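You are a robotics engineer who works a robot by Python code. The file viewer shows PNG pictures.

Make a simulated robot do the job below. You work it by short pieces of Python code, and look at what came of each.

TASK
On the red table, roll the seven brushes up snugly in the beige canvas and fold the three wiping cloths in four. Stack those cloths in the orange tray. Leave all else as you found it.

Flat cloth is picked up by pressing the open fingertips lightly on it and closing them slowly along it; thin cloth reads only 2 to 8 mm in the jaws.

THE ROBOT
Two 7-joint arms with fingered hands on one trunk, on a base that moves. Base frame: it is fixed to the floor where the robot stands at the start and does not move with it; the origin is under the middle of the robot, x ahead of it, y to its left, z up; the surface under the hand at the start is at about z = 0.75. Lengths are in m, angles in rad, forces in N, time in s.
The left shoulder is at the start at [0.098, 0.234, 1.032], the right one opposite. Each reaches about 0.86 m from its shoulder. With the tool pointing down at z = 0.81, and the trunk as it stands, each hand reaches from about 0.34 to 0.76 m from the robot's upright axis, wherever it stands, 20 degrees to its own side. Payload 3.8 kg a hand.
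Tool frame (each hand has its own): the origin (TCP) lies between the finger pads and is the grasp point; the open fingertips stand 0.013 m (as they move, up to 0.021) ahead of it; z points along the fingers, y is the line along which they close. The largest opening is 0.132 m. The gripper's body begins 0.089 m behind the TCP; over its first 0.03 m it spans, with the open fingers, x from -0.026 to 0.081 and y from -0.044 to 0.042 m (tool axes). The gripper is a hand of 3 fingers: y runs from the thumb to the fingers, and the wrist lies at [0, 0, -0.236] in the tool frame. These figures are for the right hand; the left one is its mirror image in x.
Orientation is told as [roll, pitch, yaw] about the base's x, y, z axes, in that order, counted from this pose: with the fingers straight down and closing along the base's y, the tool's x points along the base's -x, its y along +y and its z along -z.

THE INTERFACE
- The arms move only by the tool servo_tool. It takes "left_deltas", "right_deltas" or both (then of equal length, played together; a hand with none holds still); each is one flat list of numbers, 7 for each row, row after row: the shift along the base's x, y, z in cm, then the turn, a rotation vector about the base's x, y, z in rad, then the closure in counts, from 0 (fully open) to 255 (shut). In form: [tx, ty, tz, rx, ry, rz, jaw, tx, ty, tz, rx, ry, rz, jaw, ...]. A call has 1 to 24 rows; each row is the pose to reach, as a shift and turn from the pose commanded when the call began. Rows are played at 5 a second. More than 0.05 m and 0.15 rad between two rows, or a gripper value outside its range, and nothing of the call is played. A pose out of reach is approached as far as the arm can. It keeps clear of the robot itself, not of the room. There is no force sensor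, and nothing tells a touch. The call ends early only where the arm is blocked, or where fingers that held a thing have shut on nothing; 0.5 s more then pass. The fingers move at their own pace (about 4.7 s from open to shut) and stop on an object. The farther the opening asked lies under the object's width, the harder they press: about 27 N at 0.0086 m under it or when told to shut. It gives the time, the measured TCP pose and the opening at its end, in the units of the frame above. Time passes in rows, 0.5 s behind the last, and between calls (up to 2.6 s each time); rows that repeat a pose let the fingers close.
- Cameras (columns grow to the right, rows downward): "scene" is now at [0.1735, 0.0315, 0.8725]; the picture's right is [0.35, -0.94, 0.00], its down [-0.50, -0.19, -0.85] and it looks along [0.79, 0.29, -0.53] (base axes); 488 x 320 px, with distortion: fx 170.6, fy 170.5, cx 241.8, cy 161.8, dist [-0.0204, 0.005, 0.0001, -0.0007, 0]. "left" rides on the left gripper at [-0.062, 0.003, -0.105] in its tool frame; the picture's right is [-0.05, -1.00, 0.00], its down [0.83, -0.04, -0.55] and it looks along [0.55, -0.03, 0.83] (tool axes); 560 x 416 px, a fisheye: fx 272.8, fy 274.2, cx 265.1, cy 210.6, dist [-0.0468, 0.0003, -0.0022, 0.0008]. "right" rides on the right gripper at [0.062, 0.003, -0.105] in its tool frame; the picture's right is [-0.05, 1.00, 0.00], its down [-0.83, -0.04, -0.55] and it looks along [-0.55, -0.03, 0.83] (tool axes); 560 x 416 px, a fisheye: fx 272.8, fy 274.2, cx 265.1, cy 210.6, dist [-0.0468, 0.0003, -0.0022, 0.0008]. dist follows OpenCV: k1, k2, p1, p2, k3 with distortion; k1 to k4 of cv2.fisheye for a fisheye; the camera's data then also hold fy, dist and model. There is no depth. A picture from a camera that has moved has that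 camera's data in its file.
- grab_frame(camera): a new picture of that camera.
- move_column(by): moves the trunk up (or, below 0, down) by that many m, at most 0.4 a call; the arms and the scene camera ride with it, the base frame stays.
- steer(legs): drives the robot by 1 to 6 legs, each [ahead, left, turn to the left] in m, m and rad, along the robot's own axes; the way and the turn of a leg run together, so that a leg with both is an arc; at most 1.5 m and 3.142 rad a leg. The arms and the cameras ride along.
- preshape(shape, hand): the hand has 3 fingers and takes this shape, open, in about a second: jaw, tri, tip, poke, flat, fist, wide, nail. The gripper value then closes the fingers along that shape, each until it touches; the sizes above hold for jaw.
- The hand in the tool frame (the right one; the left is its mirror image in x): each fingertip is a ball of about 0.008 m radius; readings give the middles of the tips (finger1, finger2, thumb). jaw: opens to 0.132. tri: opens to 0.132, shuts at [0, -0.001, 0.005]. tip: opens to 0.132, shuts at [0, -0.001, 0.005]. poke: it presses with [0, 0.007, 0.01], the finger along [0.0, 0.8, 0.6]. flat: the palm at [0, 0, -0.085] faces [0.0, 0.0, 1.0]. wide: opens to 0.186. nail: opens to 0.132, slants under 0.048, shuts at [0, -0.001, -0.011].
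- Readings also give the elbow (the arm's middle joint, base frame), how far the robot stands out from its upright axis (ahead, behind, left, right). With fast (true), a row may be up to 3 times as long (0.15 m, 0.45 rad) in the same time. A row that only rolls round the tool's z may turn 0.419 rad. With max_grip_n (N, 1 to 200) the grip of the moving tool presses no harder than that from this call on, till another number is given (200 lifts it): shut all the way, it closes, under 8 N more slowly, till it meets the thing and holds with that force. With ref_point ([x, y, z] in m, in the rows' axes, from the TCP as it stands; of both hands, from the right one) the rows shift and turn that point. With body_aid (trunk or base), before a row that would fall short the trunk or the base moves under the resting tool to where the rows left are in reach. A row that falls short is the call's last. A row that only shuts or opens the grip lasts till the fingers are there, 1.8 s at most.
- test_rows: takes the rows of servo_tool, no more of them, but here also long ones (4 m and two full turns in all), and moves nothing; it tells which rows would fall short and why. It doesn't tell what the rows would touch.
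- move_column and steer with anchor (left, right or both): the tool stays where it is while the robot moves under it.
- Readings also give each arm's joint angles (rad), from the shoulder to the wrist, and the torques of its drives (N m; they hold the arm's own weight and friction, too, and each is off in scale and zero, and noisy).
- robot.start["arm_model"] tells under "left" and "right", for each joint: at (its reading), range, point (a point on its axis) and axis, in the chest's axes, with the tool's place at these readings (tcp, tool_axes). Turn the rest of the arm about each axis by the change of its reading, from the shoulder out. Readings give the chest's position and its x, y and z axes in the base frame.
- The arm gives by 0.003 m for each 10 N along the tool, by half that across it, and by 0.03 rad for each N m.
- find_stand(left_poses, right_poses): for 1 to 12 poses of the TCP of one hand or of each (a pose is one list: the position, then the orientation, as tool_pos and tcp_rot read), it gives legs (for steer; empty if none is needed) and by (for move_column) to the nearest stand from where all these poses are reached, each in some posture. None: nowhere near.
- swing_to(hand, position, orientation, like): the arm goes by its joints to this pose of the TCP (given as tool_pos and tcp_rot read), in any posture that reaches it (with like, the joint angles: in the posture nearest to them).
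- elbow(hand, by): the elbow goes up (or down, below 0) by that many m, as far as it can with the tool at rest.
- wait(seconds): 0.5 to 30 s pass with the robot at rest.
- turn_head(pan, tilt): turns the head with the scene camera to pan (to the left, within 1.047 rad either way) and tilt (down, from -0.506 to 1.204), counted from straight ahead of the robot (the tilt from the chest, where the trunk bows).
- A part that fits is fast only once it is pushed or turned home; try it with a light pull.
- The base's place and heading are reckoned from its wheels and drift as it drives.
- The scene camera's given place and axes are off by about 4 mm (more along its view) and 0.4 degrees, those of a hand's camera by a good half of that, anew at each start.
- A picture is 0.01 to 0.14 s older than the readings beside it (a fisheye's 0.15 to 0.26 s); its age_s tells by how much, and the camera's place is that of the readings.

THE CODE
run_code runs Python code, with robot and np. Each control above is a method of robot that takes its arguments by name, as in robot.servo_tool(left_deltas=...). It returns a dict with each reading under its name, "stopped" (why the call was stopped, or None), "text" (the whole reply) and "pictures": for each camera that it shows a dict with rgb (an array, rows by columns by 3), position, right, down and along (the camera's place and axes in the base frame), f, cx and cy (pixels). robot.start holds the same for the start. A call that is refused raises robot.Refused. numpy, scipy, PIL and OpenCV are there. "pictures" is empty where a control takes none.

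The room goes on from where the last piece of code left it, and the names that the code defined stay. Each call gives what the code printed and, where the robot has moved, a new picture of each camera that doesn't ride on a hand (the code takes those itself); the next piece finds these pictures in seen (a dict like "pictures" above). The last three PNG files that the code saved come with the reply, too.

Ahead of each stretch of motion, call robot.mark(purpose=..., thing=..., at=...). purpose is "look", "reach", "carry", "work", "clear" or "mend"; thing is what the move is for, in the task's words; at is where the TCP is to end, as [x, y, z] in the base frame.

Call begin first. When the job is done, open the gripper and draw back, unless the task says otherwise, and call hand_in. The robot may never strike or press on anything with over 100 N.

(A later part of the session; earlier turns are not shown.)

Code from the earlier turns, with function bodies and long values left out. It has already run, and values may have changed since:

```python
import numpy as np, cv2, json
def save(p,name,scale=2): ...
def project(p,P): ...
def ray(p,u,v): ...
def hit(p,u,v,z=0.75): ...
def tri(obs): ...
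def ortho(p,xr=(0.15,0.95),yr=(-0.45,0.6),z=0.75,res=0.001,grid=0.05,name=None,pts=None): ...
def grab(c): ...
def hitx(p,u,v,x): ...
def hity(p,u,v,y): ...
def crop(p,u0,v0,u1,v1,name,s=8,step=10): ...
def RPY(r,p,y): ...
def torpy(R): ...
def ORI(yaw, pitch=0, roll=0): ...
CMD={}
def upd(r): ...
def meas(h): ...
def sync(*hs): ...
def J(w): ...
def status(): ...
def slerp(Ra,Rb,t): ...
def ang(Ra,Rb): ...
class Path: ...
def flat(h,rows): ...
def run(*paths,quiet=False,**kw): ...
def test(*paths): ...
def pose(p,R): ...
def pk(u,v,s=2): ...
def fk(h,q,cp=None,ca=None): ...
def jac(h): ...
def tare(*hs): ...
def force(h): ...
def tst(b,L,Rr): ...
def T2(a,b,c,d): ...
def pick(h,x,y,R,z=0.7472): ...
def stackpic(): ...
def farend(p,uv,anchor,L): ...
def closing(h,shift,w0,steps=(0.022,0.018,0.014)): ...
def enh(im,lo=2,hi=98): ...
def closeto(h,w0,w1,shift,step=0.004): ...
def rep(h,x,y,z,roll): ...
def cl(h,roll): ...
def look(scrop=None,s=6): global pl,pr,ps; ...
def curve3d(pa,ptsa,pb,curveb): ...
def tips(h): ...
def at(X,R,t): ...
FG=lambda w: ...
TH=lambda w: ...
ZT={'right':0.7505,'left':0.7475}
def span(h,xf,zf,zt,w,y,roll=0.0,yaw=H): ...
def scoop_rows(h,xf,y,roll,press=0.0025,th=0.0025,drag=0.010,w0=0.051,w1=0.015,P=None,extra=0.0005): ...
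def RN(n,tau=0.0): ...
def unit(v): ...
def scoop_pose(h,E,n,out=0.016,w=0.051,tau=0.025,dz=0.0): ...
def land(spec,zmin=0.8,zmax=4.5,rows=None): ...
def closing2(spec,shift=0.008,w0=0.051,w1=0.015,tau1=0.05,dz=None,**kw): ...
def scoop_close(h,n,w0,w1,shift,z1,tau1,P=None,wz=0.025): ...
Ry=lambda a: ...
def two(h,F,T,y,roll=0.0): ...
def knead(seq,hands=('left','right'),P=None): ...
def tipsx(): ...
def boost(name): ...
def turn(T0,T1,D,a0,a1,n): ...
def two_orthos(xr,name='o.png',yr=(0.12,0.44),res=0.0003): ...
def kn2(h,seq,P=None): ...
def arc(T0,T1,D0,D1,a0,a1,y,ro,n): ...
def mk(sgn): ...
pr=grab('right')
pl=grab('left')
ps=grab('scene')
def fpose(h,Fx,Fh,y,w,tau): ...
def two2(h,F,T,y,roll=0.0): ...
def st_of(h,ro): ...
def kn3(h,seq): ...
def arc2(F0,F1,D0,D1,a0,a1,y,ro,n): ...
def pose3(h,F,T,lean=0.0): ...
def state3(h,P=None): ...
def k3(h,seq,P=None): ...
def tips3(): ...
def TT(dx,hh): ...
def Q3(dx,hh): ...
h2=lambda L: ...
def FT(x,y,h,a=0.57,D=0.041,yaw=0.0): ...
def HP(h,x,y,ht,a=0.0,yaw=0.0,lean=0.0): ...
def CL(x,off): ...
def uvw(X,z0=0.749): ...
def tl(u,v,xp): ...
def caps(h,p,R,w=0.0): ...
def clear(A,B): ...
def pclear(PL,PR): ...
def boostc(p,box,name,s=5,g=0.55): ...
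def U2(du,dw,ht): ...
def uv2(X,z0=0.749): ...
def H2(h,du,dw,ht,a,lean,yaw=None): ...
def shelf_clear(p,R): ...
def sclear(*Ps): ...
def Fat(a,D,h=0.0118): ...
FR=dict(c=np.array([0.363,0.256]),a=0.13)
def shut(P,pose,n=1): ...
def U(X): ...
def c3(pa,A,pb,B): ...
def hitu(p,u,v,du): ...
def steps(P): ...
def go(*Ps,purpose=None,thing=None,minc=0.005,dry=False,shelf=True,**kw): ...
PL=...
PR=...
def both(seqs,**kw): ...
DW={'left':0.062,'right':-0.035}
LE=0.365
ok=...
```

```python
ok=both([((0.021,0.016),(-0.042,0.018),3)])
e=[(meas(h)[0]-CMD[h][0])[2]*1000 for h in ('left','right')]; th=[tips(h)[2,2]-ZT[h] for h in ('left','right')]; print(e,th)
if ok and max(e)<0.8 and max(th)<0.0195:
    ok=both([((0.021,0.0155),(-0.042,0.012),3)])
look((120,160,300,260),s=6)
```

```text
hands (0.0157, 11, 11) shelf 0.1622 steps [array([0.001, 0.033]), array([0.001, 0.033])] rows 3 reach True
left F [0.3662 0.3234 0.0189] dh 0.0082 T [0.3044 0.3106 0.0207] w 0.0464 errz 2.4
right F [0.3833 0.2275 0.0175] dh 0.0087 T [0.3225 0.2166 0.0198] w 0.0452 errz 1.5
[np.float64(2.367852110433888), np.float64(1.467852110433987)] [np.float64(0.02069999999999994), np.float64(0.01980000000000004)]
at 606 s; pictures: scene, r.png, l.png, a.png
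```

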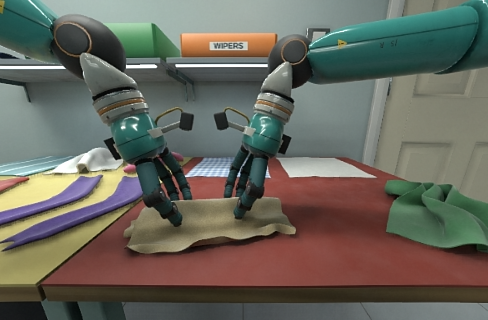

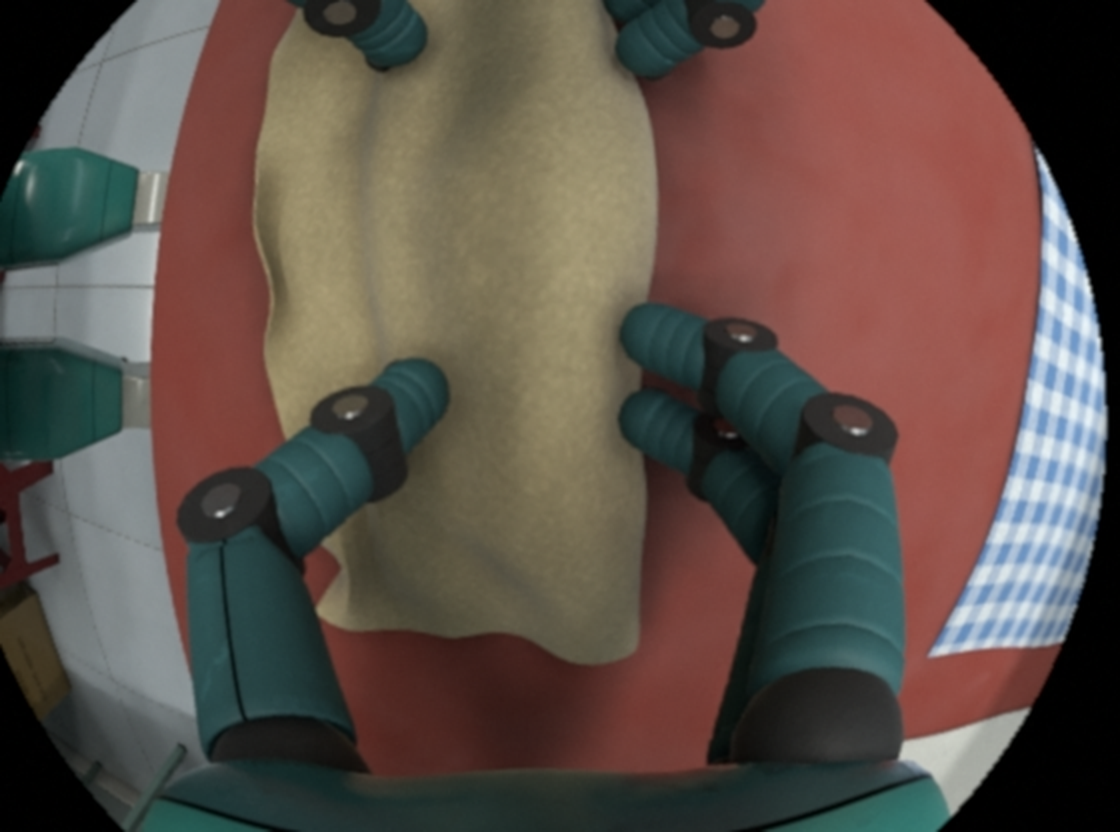

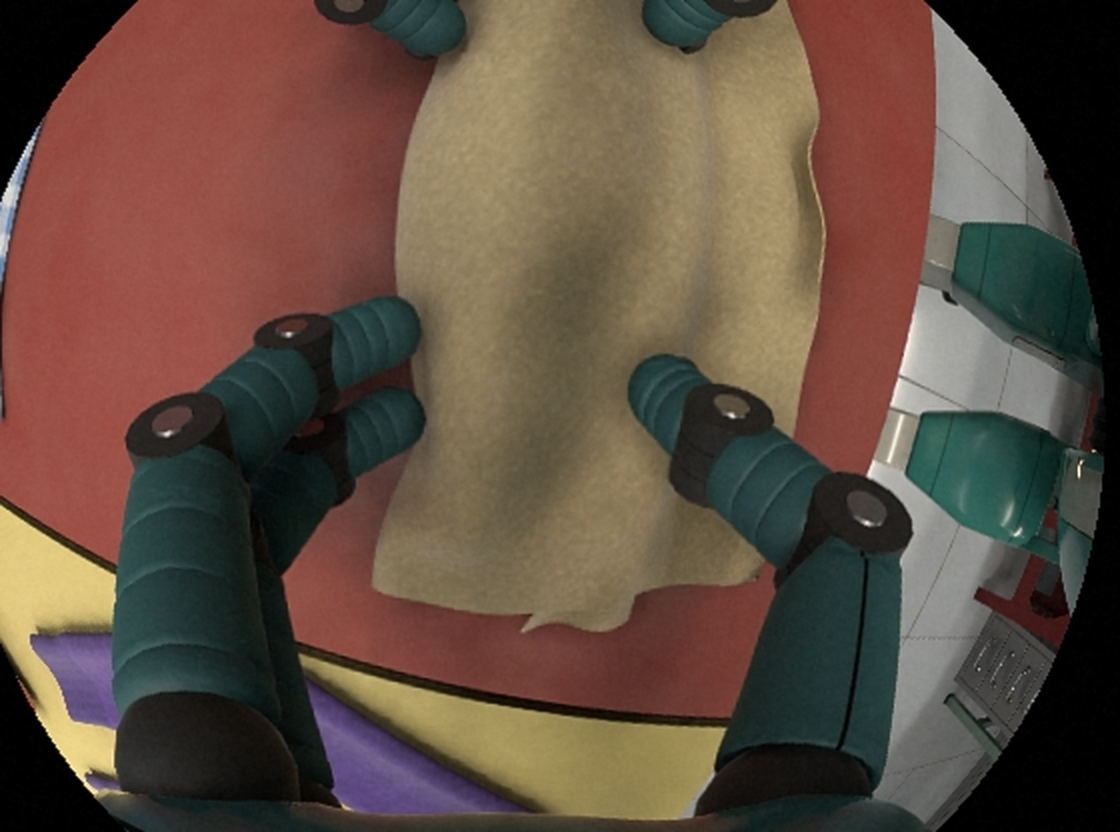

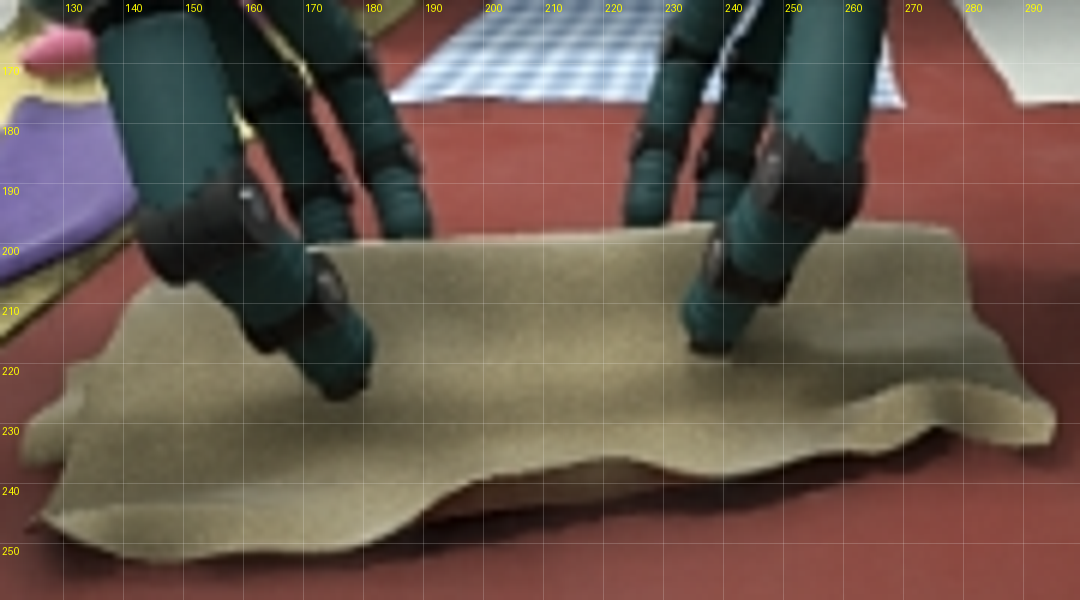

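```python
ok=both([((0.025,0.017),(-0.046,0.025),2),((0.033,0.0135),(-0.061,0.020),4),((0.033,0.0125),(-0.061,0.0115),2),((0.026,0.0125),(-0.058,0.0115),2),((0.012,0.016),(-0.054,0.0115),5),((0.005,0.020),(-0.053,0.012),3),((0.005,0.020),(-0.053,0.012),1)],purpose='work',thing='beige canvas with the brushes')
if ok: look((120,160,300,260),s=6)
```

```text
hands (0.0157, 11, 11) shelf 0.1585 steps [array([0.002, 0.044]), array([0.002, 0.044])] rows 19 reach True
left F [0.3502 0.321  0.0206] dh 0.0086 T [0.2923 0.3101 0.0112] w 0.0455 errz -0.3
right F [0.3682 0.225  0.0199] dh 0.0092 T [0.3107 0.2144 0.0114] w 0.043 errz -0.2
at 611 s; pictures: scene, r.png, l.png, a.png
```

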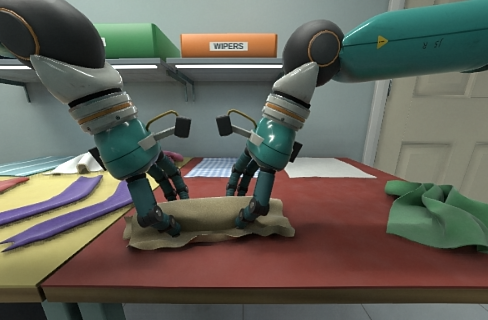

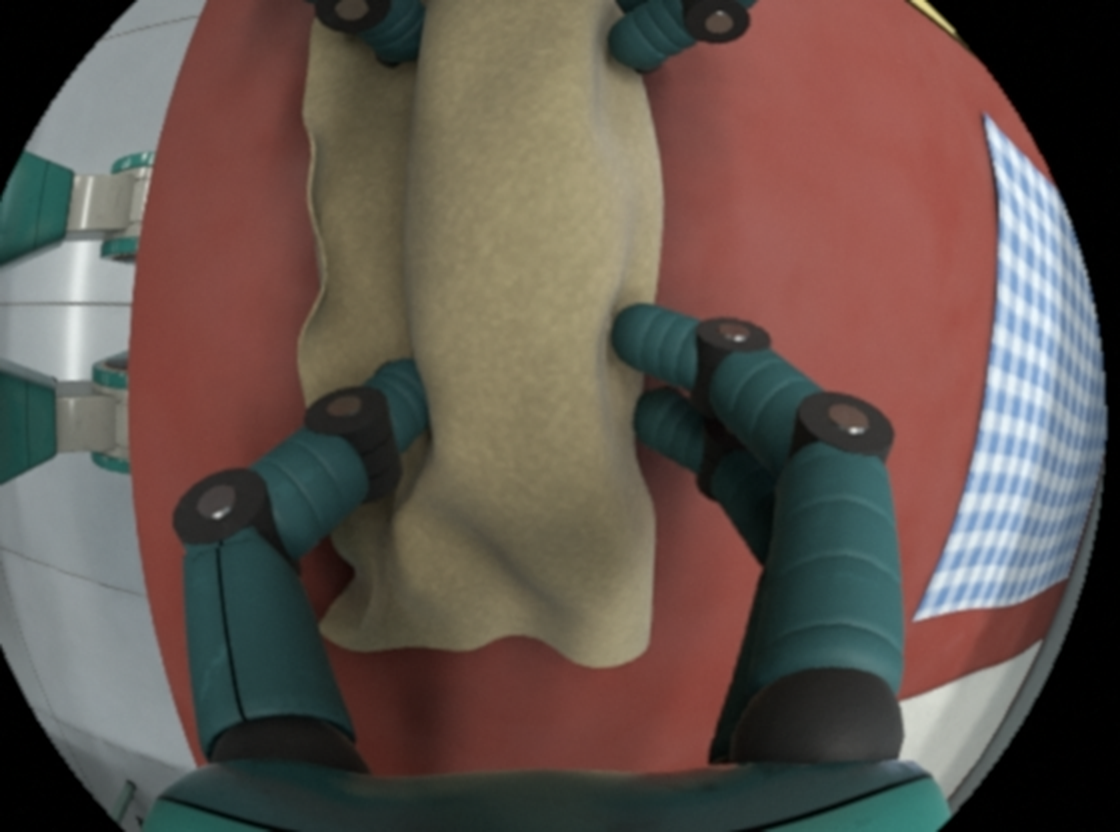

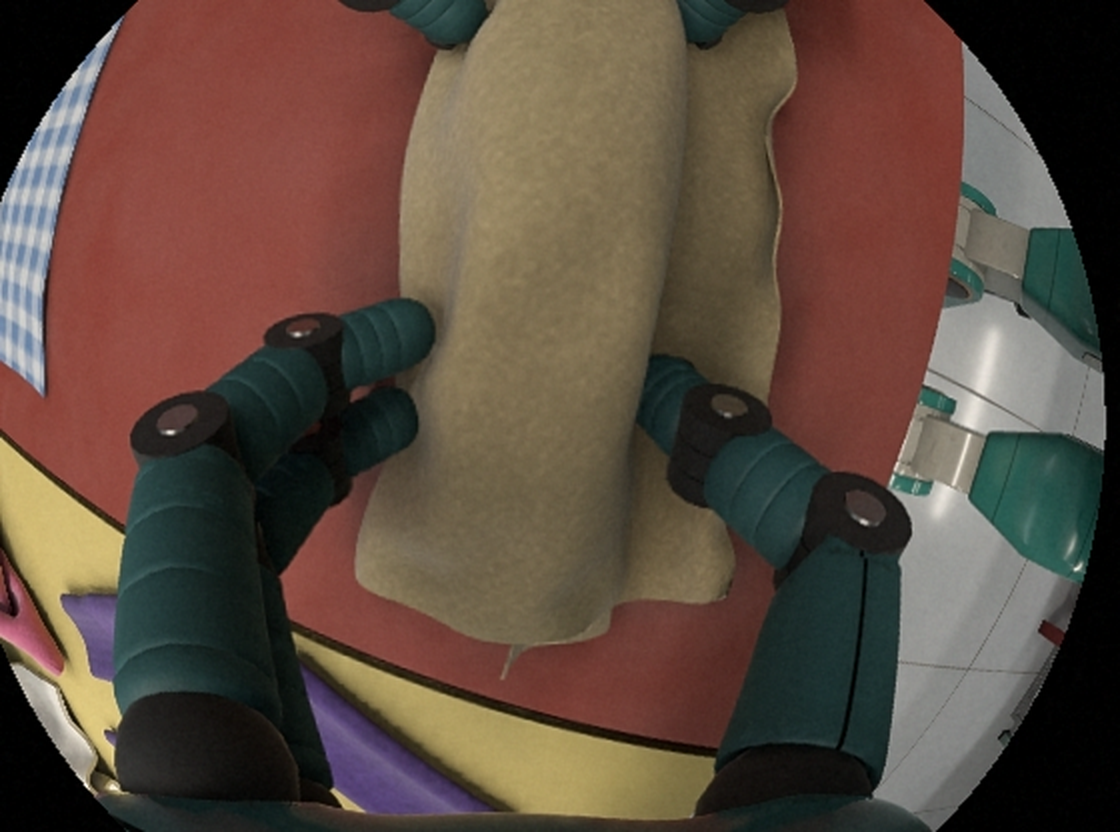

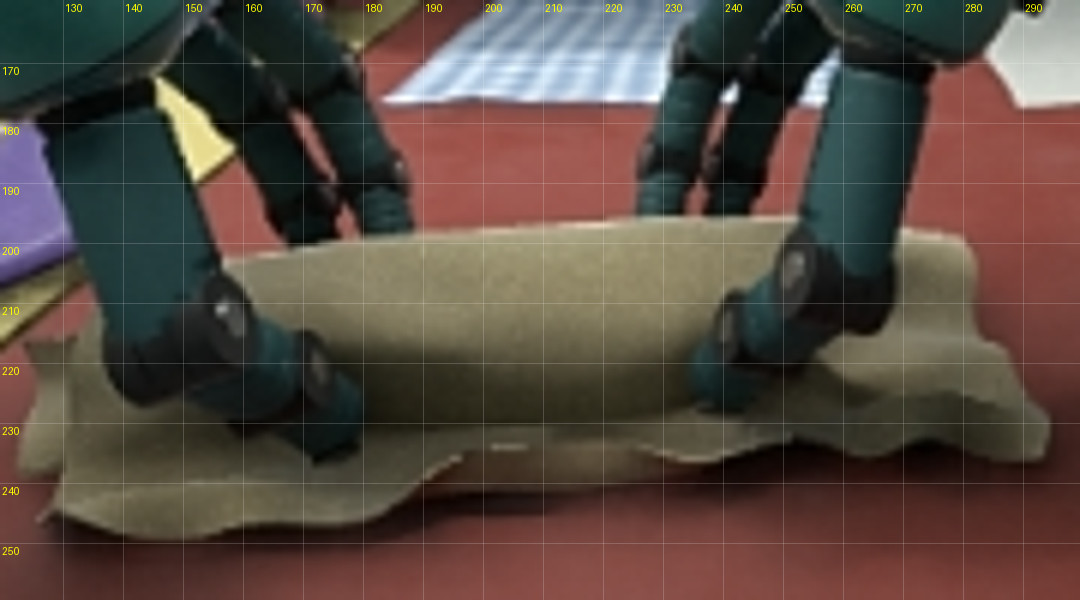

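```python
def one(h,seqs,**kw):
    P=k3(h,[(U2(f[0],DW[h],f[1]),U2(t[0],DW[h],t[1]),-LE if h=='left' else LE,n) for f,t,n in seqs]); return go(P,**kw)
ok=one('left',[((0.005,0.020),(-0.059,0.0115),2),((0.005,0.0195),(-0.060,0.0082),1),((0.005,0.020),(-0.079,0.0092),5),((0.005,0.020),(-0.078,0.020),2),((0.005,0.020),(-0.056,0.031),5),((0.005,0.020),(-0.055,0.019),3)],purpose='work',thing='beige canvas with the brushes')
if ok: look((120,160,300,260),s=6)
```

```text
hands (0.0162, 11, 11) shelf 0.2093 steps [array([0.003, 0.067])] rows 18 reach True
left F [0.3502 0.3196 0.0226] dh 0.0084 T [0.2913 0.3094 0.0218] w 0.0434 errz 1.9
right F [0.3677 0.2249 0.0197] dh 0.009 T [0.3106 0.2142 0.0111] w 0.0412 errz -0.5
at 615 s; pictures: scene, r.png, l.png, a.png
```

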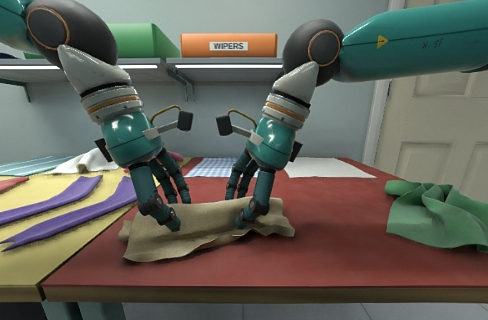

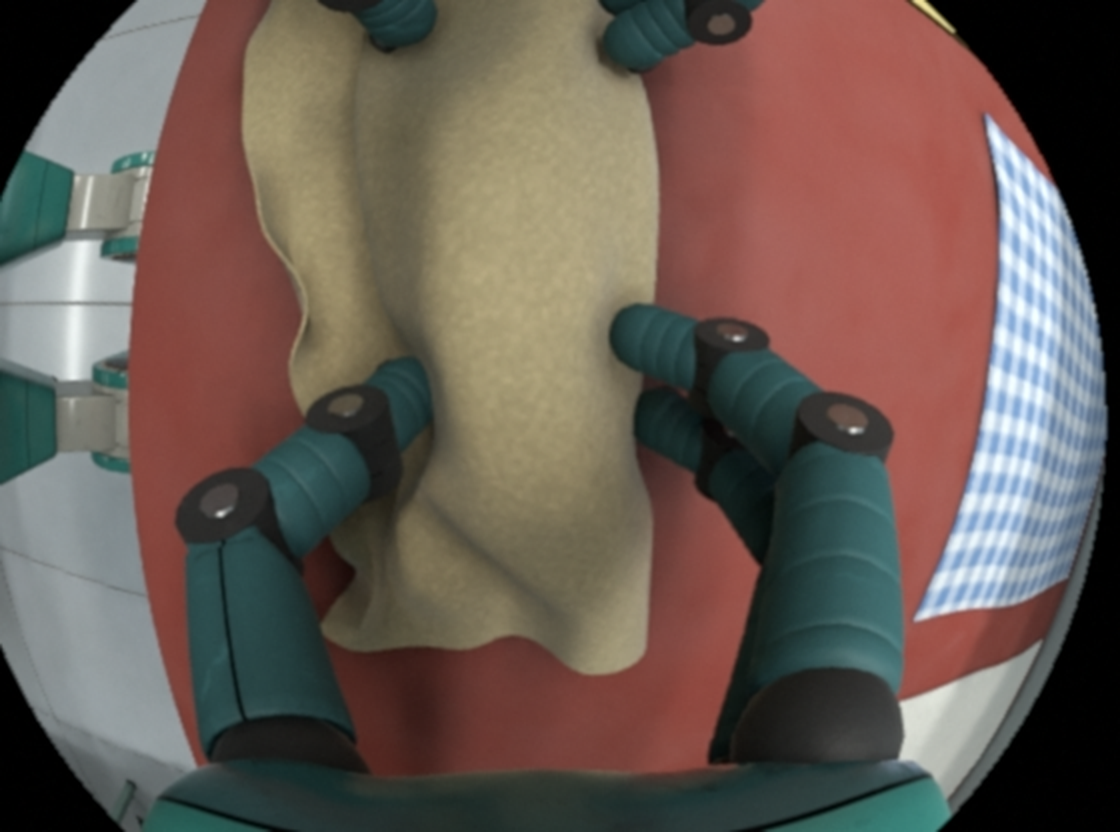

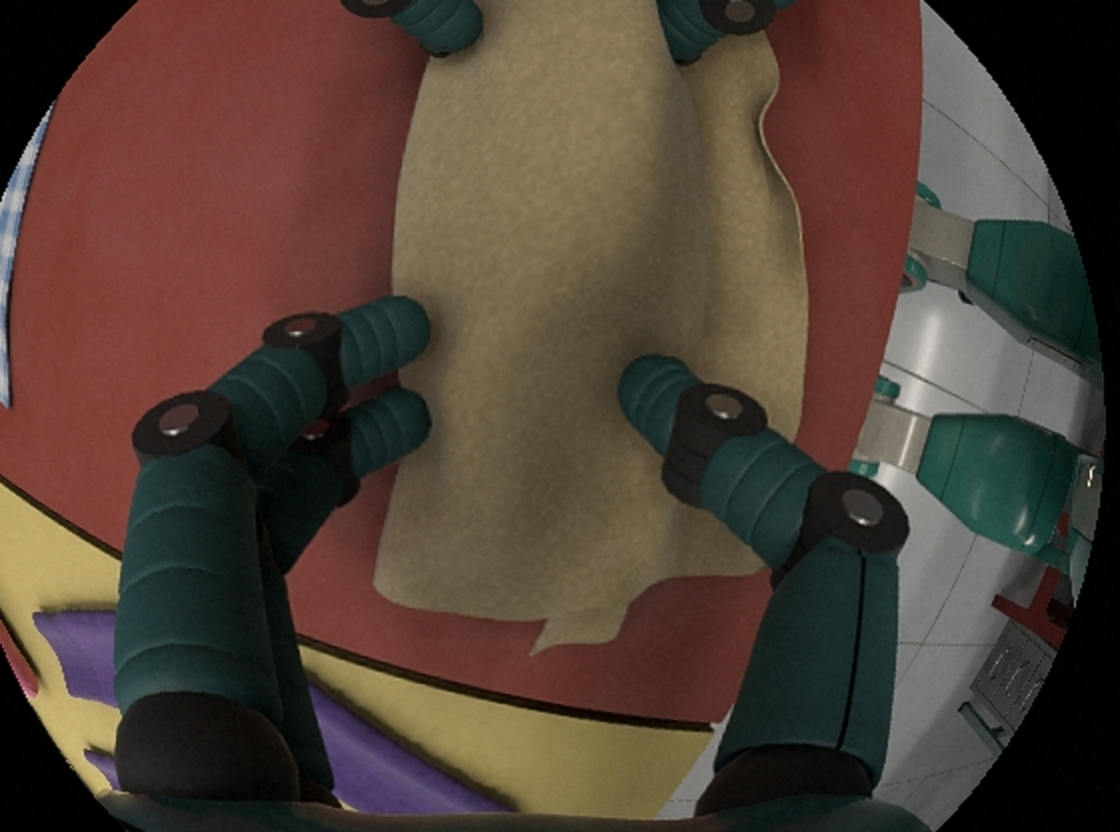

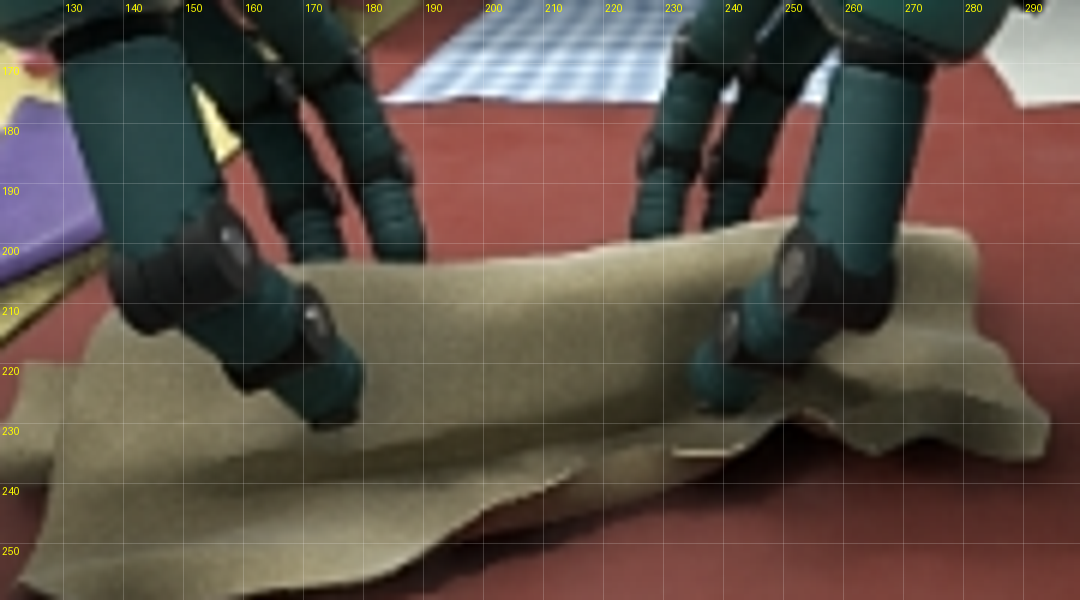

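```python
ok=one('left',[((0.008,0.020),(-0.058,0.026),1),((0.016,0.014),(-0.073,0.021),4),((0.016,0.0135),(-0.073,0.0115),2),((0.008,0.016),(-0.054,0.012),6),((0.008,0.016),(-0.054,0.012),1)],purpose='work',thing='beige canvas with the brushes')
if ok:
    d=np.array(U2(0.10,0,0))-np.array(U2(0,0,0))+[0,-0.02,0]
    Ps=[]
    for h in ('left','right'):
        P=Path(h); p0=P.p.copy(); P.to(p0+d*0.15+[0,0,0.003],P.R,n=2); P.to(p0+d*0.85+[0,0,0.003],P.R,n=5); P.to(p0+d,P.R,n=2); Ps.append(P)
    if go(*Ps,purpose='carry',thing='beige canvas with the brushes'):
        FR['c']=FR['c']+d[:2]; print(FR)
look((140,150,290,240),s=7)
```

```text
hands (0.0172, 11, 11) shelf 0.2271 steps [array([0.003, 0.11 ])] rows 14 reach True
left F [0.3548 0.322  0.0161] dh 0.0086 T [0.2915 0.3091 0.0117] w 0.0475 errz -0.3
right F [0.3686 0.2251 0.0193] dh 0.0093 T [0.3105 0.2149 0.01  ] w 0.0419 errz -1.1
hands (0.0172, 11, 11) shelf 0.1328 steps [array([0.014, 0.   ]), array([0.014, 0.   ])] rows 9 reach True
left F [0.4514 0.3207 0.0163] dh 0.0079 T [0.3895 0.3085 0.0119] w 0.0461 errz 0.0
right F [0.4653 0.2242 0.0193] dh 0.0089 T [0.4082 0.2127 0.0114] w 0.0405 errz -0.4
{'c': array([0.45460288, 0.25906589]), 'a': 0.19}
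at 621 s; pictures: scene, r.png, l.png, a.png
```

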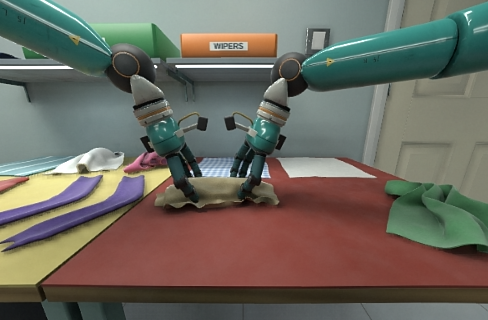

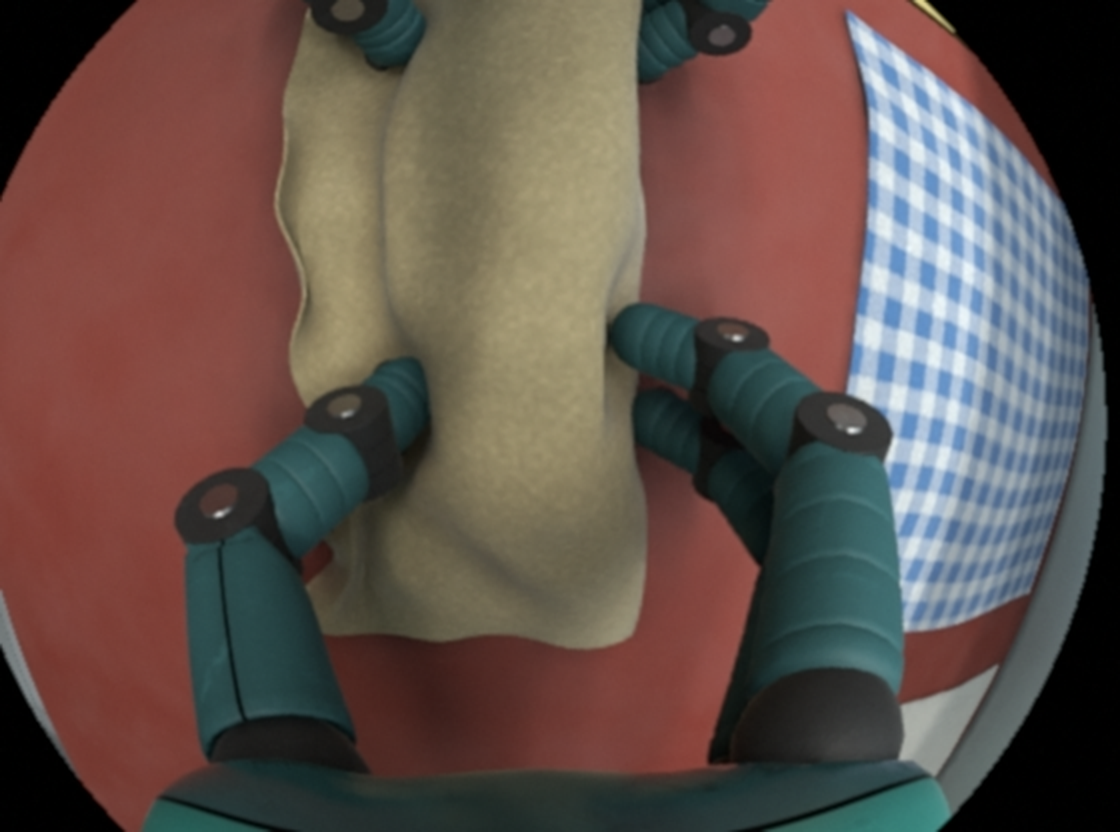

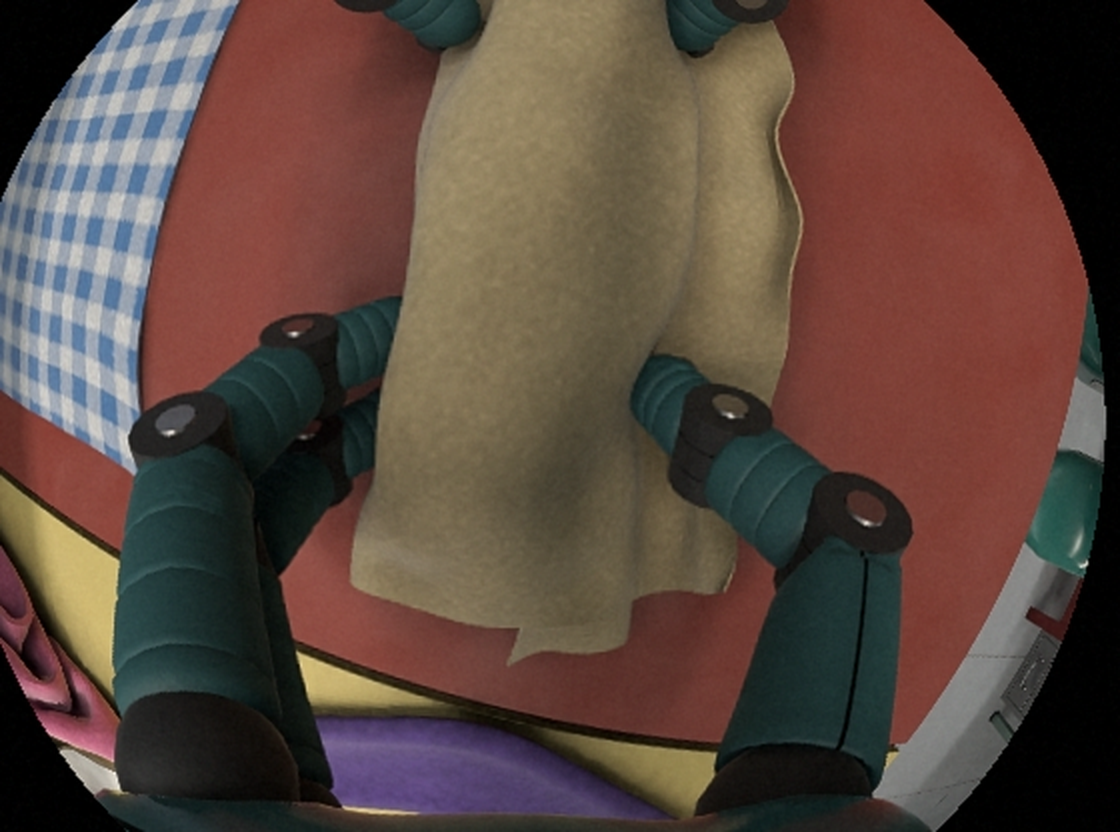

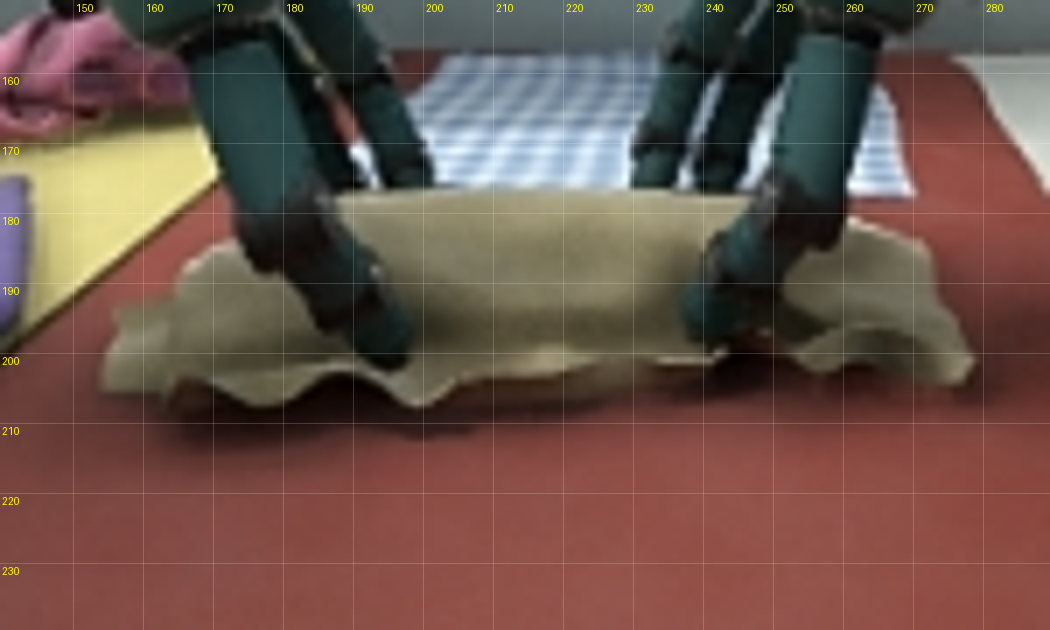

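```python
ok=both([((0.006,0.022),(-0.053,0.015),2),((0.005,0.040),(-0.053,0.031),3),((0.004,0.058),(-0.052,0.042),4)],purpose='work',thing='beige canvas with the brushes')
if ok: look((140,135,290,225),s=7)
```

```text
hands (0.0163, 11, 11) shelf 0.1274 steps [array([0.006, 0.031]), array([0.006, 0.031])] rows 9 reach True
left F [0.4486 0.3198 0.0586] dh 0.0079 T [0.3948 0.309  0.0427] w 0.0421 errz 0.1
right F [0.4652 0.2234 0.0558] dh 0.0103 T [0.4091 0.2123 0.0401] w 0.04 errz -1.5
at 626 s; pictures: scene, r.png, l.png, a.png
```

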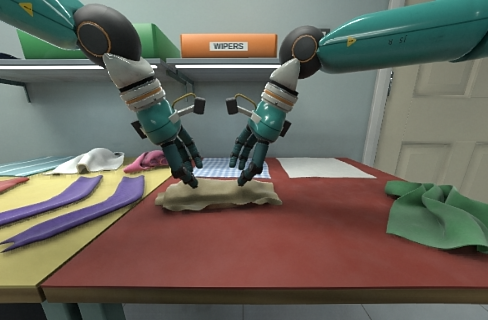

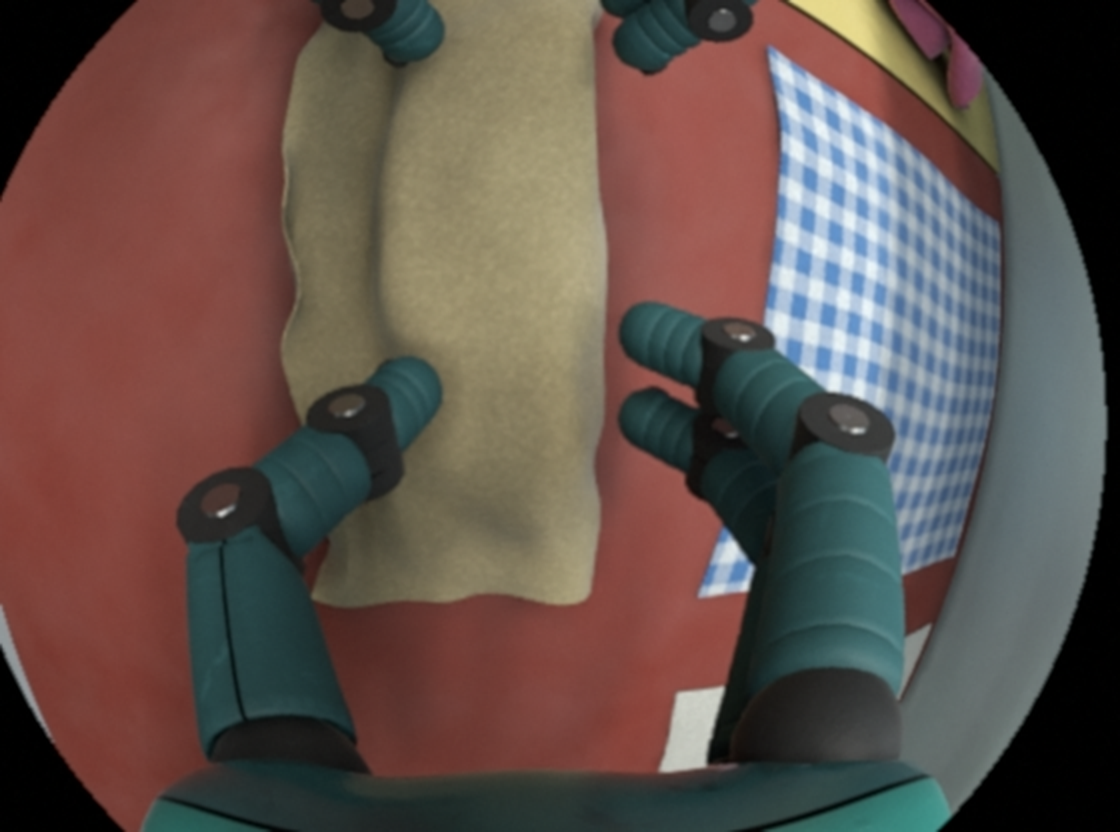

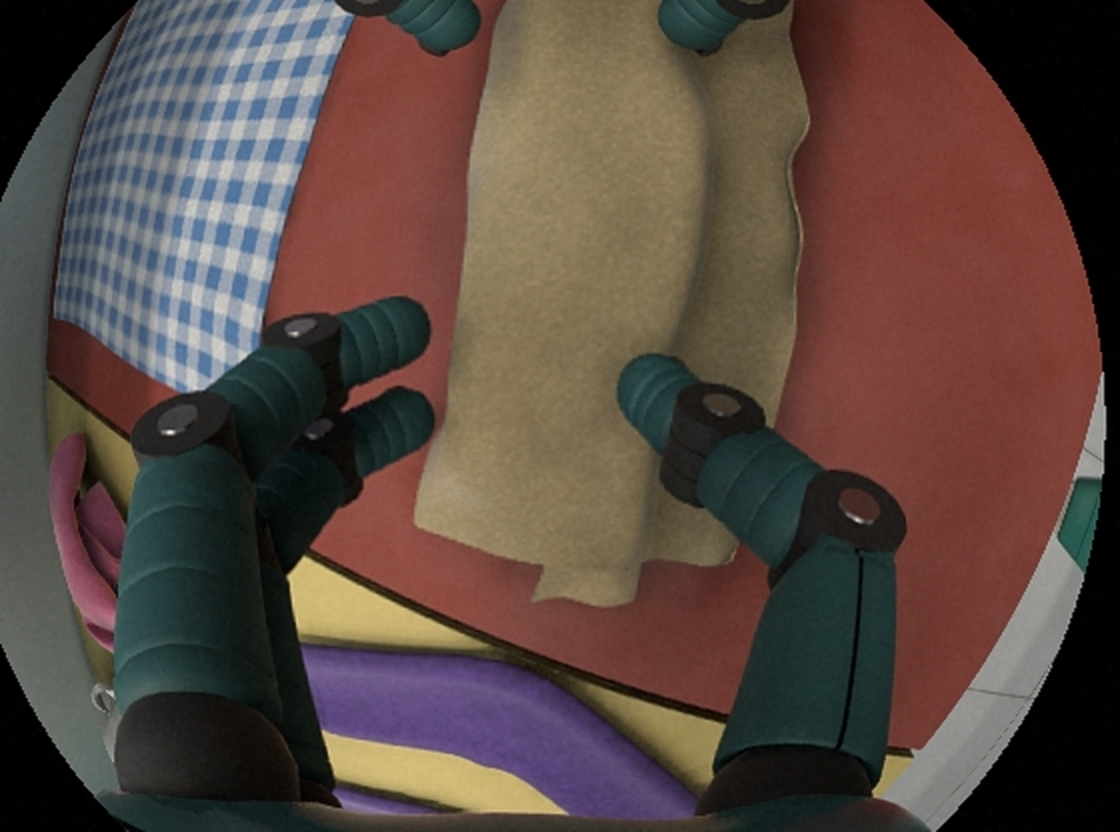

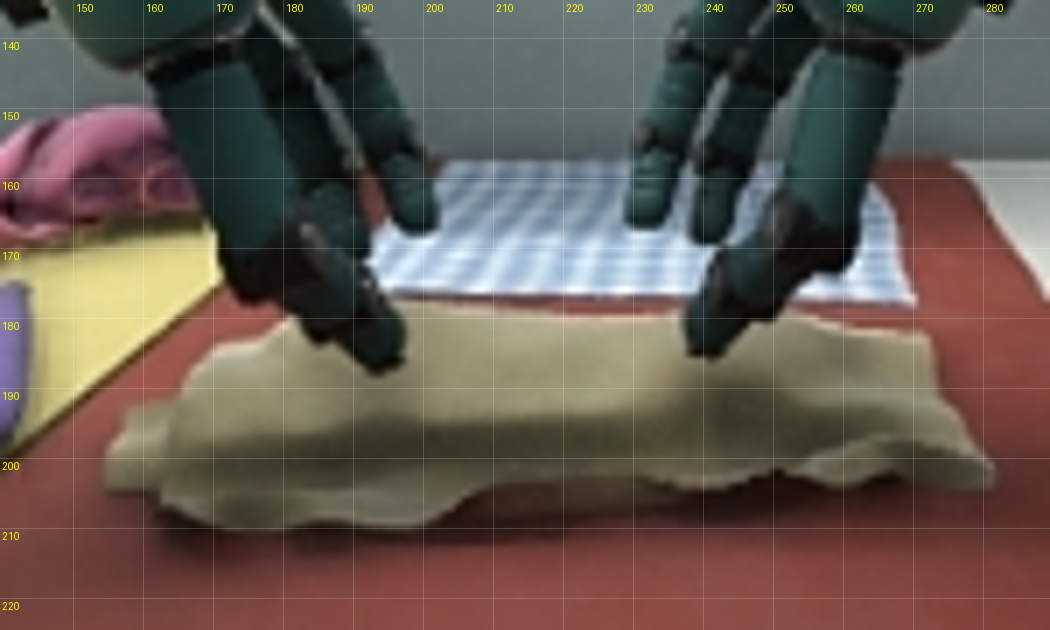

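```python
print('frontR',[U(hit(pr,*q,0.762)) for q in h2([(598,40),(598,150),(607,260),(603,400),(600,520),(590,598)])])
print('frontL',[U(hit(pl,*q,0.762)) for q in h2([(498,10),(470,150),(460,280),(445,410),(415,520)])])
print('valleyR',[U(hit(pr,*q,0.760)) for q in h2([(395,80),(380,180),(380,290),(385,480),(375,560)])])
print('valleyL',[U(hit(pl,*q,0.760)) for q in h2([(705,100),(708,200),(690,320),(650,480),(640,560)])])
print('tailR',[U(hit(pr,*q,0.756)) for q in h2([(297,60),(283,160),(298,290),(282,360),(328,540),(313,598)])])
for du in (-0.02,-0.01,0.0): print(du,[U(hitu(ps,u,v,du)) for u,v in [(170,184),(200,178.5),(222,179.7),(265,182)]])
```

```text
frontR [[0.018, 0.074, 0.013], [0.013, 0.03, 0.013], [0.014, -0.007, 0.013], [0.01, -0.051, 0.013], [0.008, -0.092, 0.013], [0.004, -0.122, 0.013]]
frontL [[0.007, -0.062, 0.013], [0.012, -0.007, 0.013], [0.012, 0.036, 0.013], [0.015, 0.077, 0.013], [0.026, 0.117, 0.013]]
valleyR [[-0.051, 0.055, 0.011], [-0.055, 0.021, 0.011], [-0.057, -0.012, 0.011], [-0.061, -0.069, 0.011], [-0.068, -0.095, 0.011]]
valleyL [[-0.06, -0.026, 0.011], [-0.061, 0.007, 0.011], [-0.058, 0.043, 0.011], [-0.051, 0.091, 0.011], [-0.051, 0.118, 0.011]]
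tailR [[-0.083, 0.069, 0.007], [-0.086, 0.032, 0.007], [-0.082, -0.009, 0.007], [-0.088, -0.03, 0.007], [-0.082, -0.088, 0.007], [-0.092, -0.109, 0.007]]
-0.02 [[-0.02, 0.109, 0.032], [-0.02, 0.049, 0.04], [-0.02, 0.003, 0.034], [-0.02, -0.095, 0.021]]
-0.01 [[-0.01, 0.112, 0.028], [-0.01, 0.049, 0.036], [-0.01, 0.002, 0.03], [-0.01, -0.098, 0.017]]
0.0 [[0.0, 0.114, 0.024], [0.0, 0.05, 0.033], [-0.0, 0.001, 0.026], [0.0, -0.102, 0.013]]
at 626 s; pictures: none, as the robot has not moved
```

```python
crop(pl,195,235,385,320,'c1.png',s=6); crop(ps,148,175,198,215,'c2.png',s=20,step=5)
for nm,a,b in [('tip',(534,601),(157.0,192.3)),('fold',(630,603),(154.3,203)),('outerend',(545,565),(164,191)),('tailcorner',(735,560),(162,205))]:
    X,e=tri([(pl,*h2([a])[0]),(ps,*b)]); print(nm,U(X),np.round(e,4))
for z in (0.755,0.765,0.775): print(z,[U(hit(pl,*q,z)) for q in h2([(534,601),(545,565),(630,603),(640,565),(415,522)])])
```

```text
tip [-0.019, 0.137, 0.015] [0.0002 0.0002]
fold [-0.05, 0.135, 0.007] [0.0009 0.0009]
outerend [-0.022, 0.121, 0.018] [0.0003 0.0003]
tailcorner [-0.081, 0.112, 0.017] [0.0003 0.0003]
0.755 [[-0.017, 0.142, 0.006], [-0.019, 0.127, 0.006], [-0.05, 0.137, 0.006], [-0.051, 0.122, 0.006], [0.03, 0.12, 0.006]]
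0.765 [[-0.019, 0.136, 0.016], [-0.022, 0.122, 0.016], [-0.05, 0.131, 0.016], [-0.052, 0.117, 0.016], [0.024, 0.116, 0.016]]
0.775 [[-0.021, 0.13, 0.026], [-0.024, 0.117, 0.026], [-0.051, 0.125, 0.026], [-0.052, 0.112, 0.026], [0.019, 0.111, 0.026]]
at 626 s; pictures: c1.png, c2.png
```

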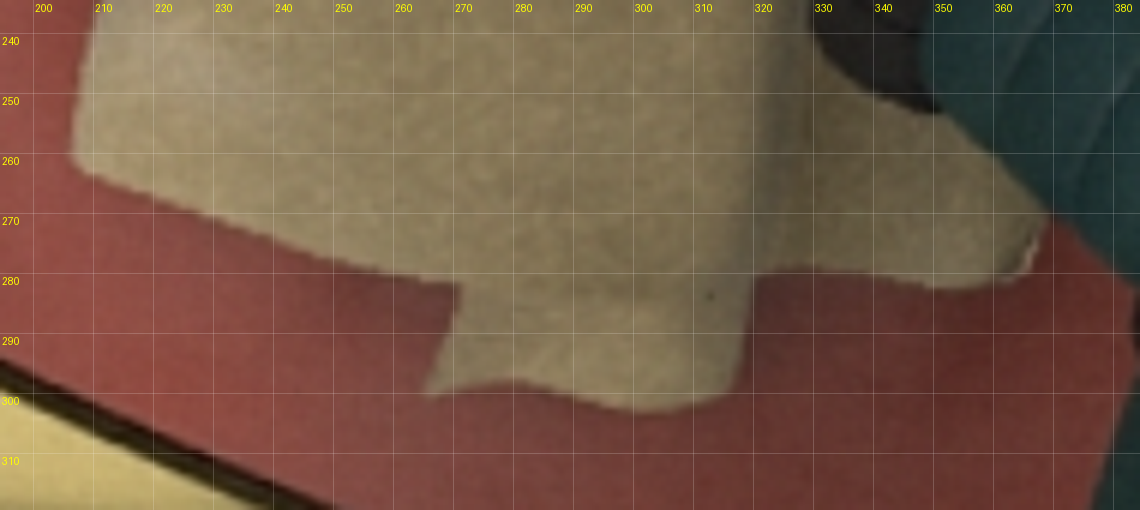

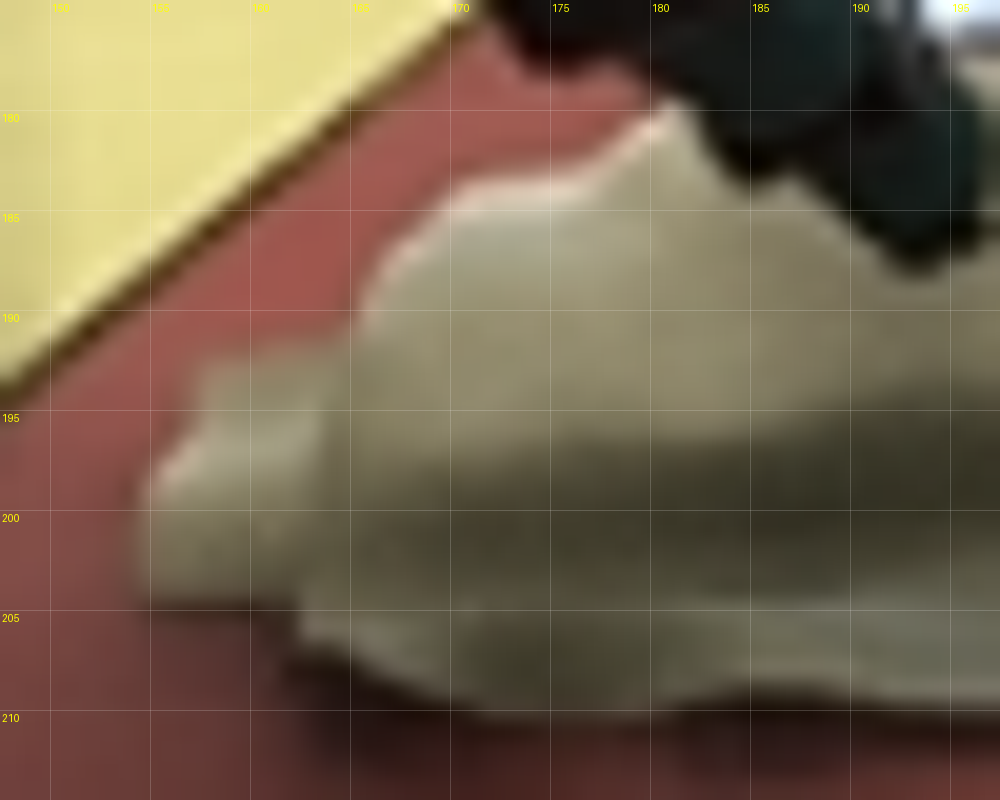

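```python
DW['left']=0.026
def Lq(f,t,n,le=-0.42,dw=None):
    dw=DW['left'] if dw is None else dw
    return (U2(f[0],dw,f[1]),U2(t[0],dw,t[1]),le,n)
PL=k3('left',[Lq((0.012,0.056),(-0.058,0.050),3,-0.38,0.060),Lq((0.024,0.048),(-0.067,0.046),5,-0.42,0.030),Lq((0.025,0.013),(-0.067,0.012),5),Lq((0.018,0.013),(-0.064,0.0115),2),Lq((-0.008,0.016),(-0.061,0.0115),7),Lq((-0.008,0.016),(-0.061,0.0115),1)])
PR=k3('right',[(U2(-0.012,-0.036,0.066),U2(-0.060,-0.036,0.050),0.38,2),(U2(-0.050,-0.034,0.062),U2(-0.078,-0.034,0.052),0.42,4)])
shut(PR,H2('right',-0.078,-0.025,0.045,-0.35,0.42),4)
go(PL,PR,dry=True)
for dw in (-0.008,-0.012,-0.016):
  for a in (-0.35,-0.5):
    p,R=H2('right',-0.074,dw,0.012,a,0.42); print(dw,a,clear(caps('left',PL.p,PL.R,0.036),caps('right',p,R)))
```

```text
hands (0.0265, 6, 0) shelf 0.1428 steps [array([0.007, 0.076]), array([0.007, 0.033])] rows 23 reach True
NOT RUN
-0.008 -0.35 (0.0051, 6, 0)
-0.008 -0.5 (0.0056, 6, 0)
-0.012 -0.35 (0.0089, 6, 0)
-0.012 -0.5 (0.0094, 6, 0)
-0.016 -0.35 (0.0127, 6, 0)
-0.016 -0.5 (0.0133, 6, 0)
at 626 s; pictures: scene
```

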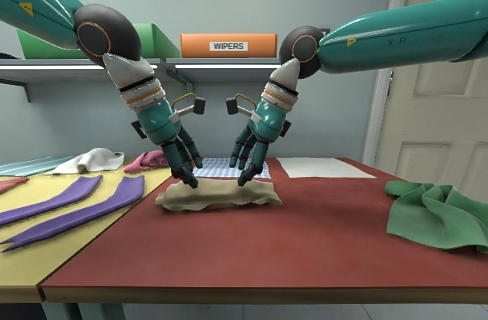

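```python
if go(PL,PR,purpose='work',thing='beige canvas with the brushes'): look((140,135,290,225),s=7)
```

```text
hands (0.0265, 6, 0) shelf 0.1428 steps [array([0.007, 0.076]), array([0.007, 0.033])] rows 23 reach True
left F [0.4476 0.2825 0.0157] dh 0.0102 T [0.3874 0.2713 0.0113] w 0.0443 errz 0.1
right F [0.3872 0.2196 0.0456] dh 0.0107 T [0.3792 0.2172 0.0425] w 0.0 errz -1.3
at 632 s; pictures: scene, r.png, l.png, a.png
```

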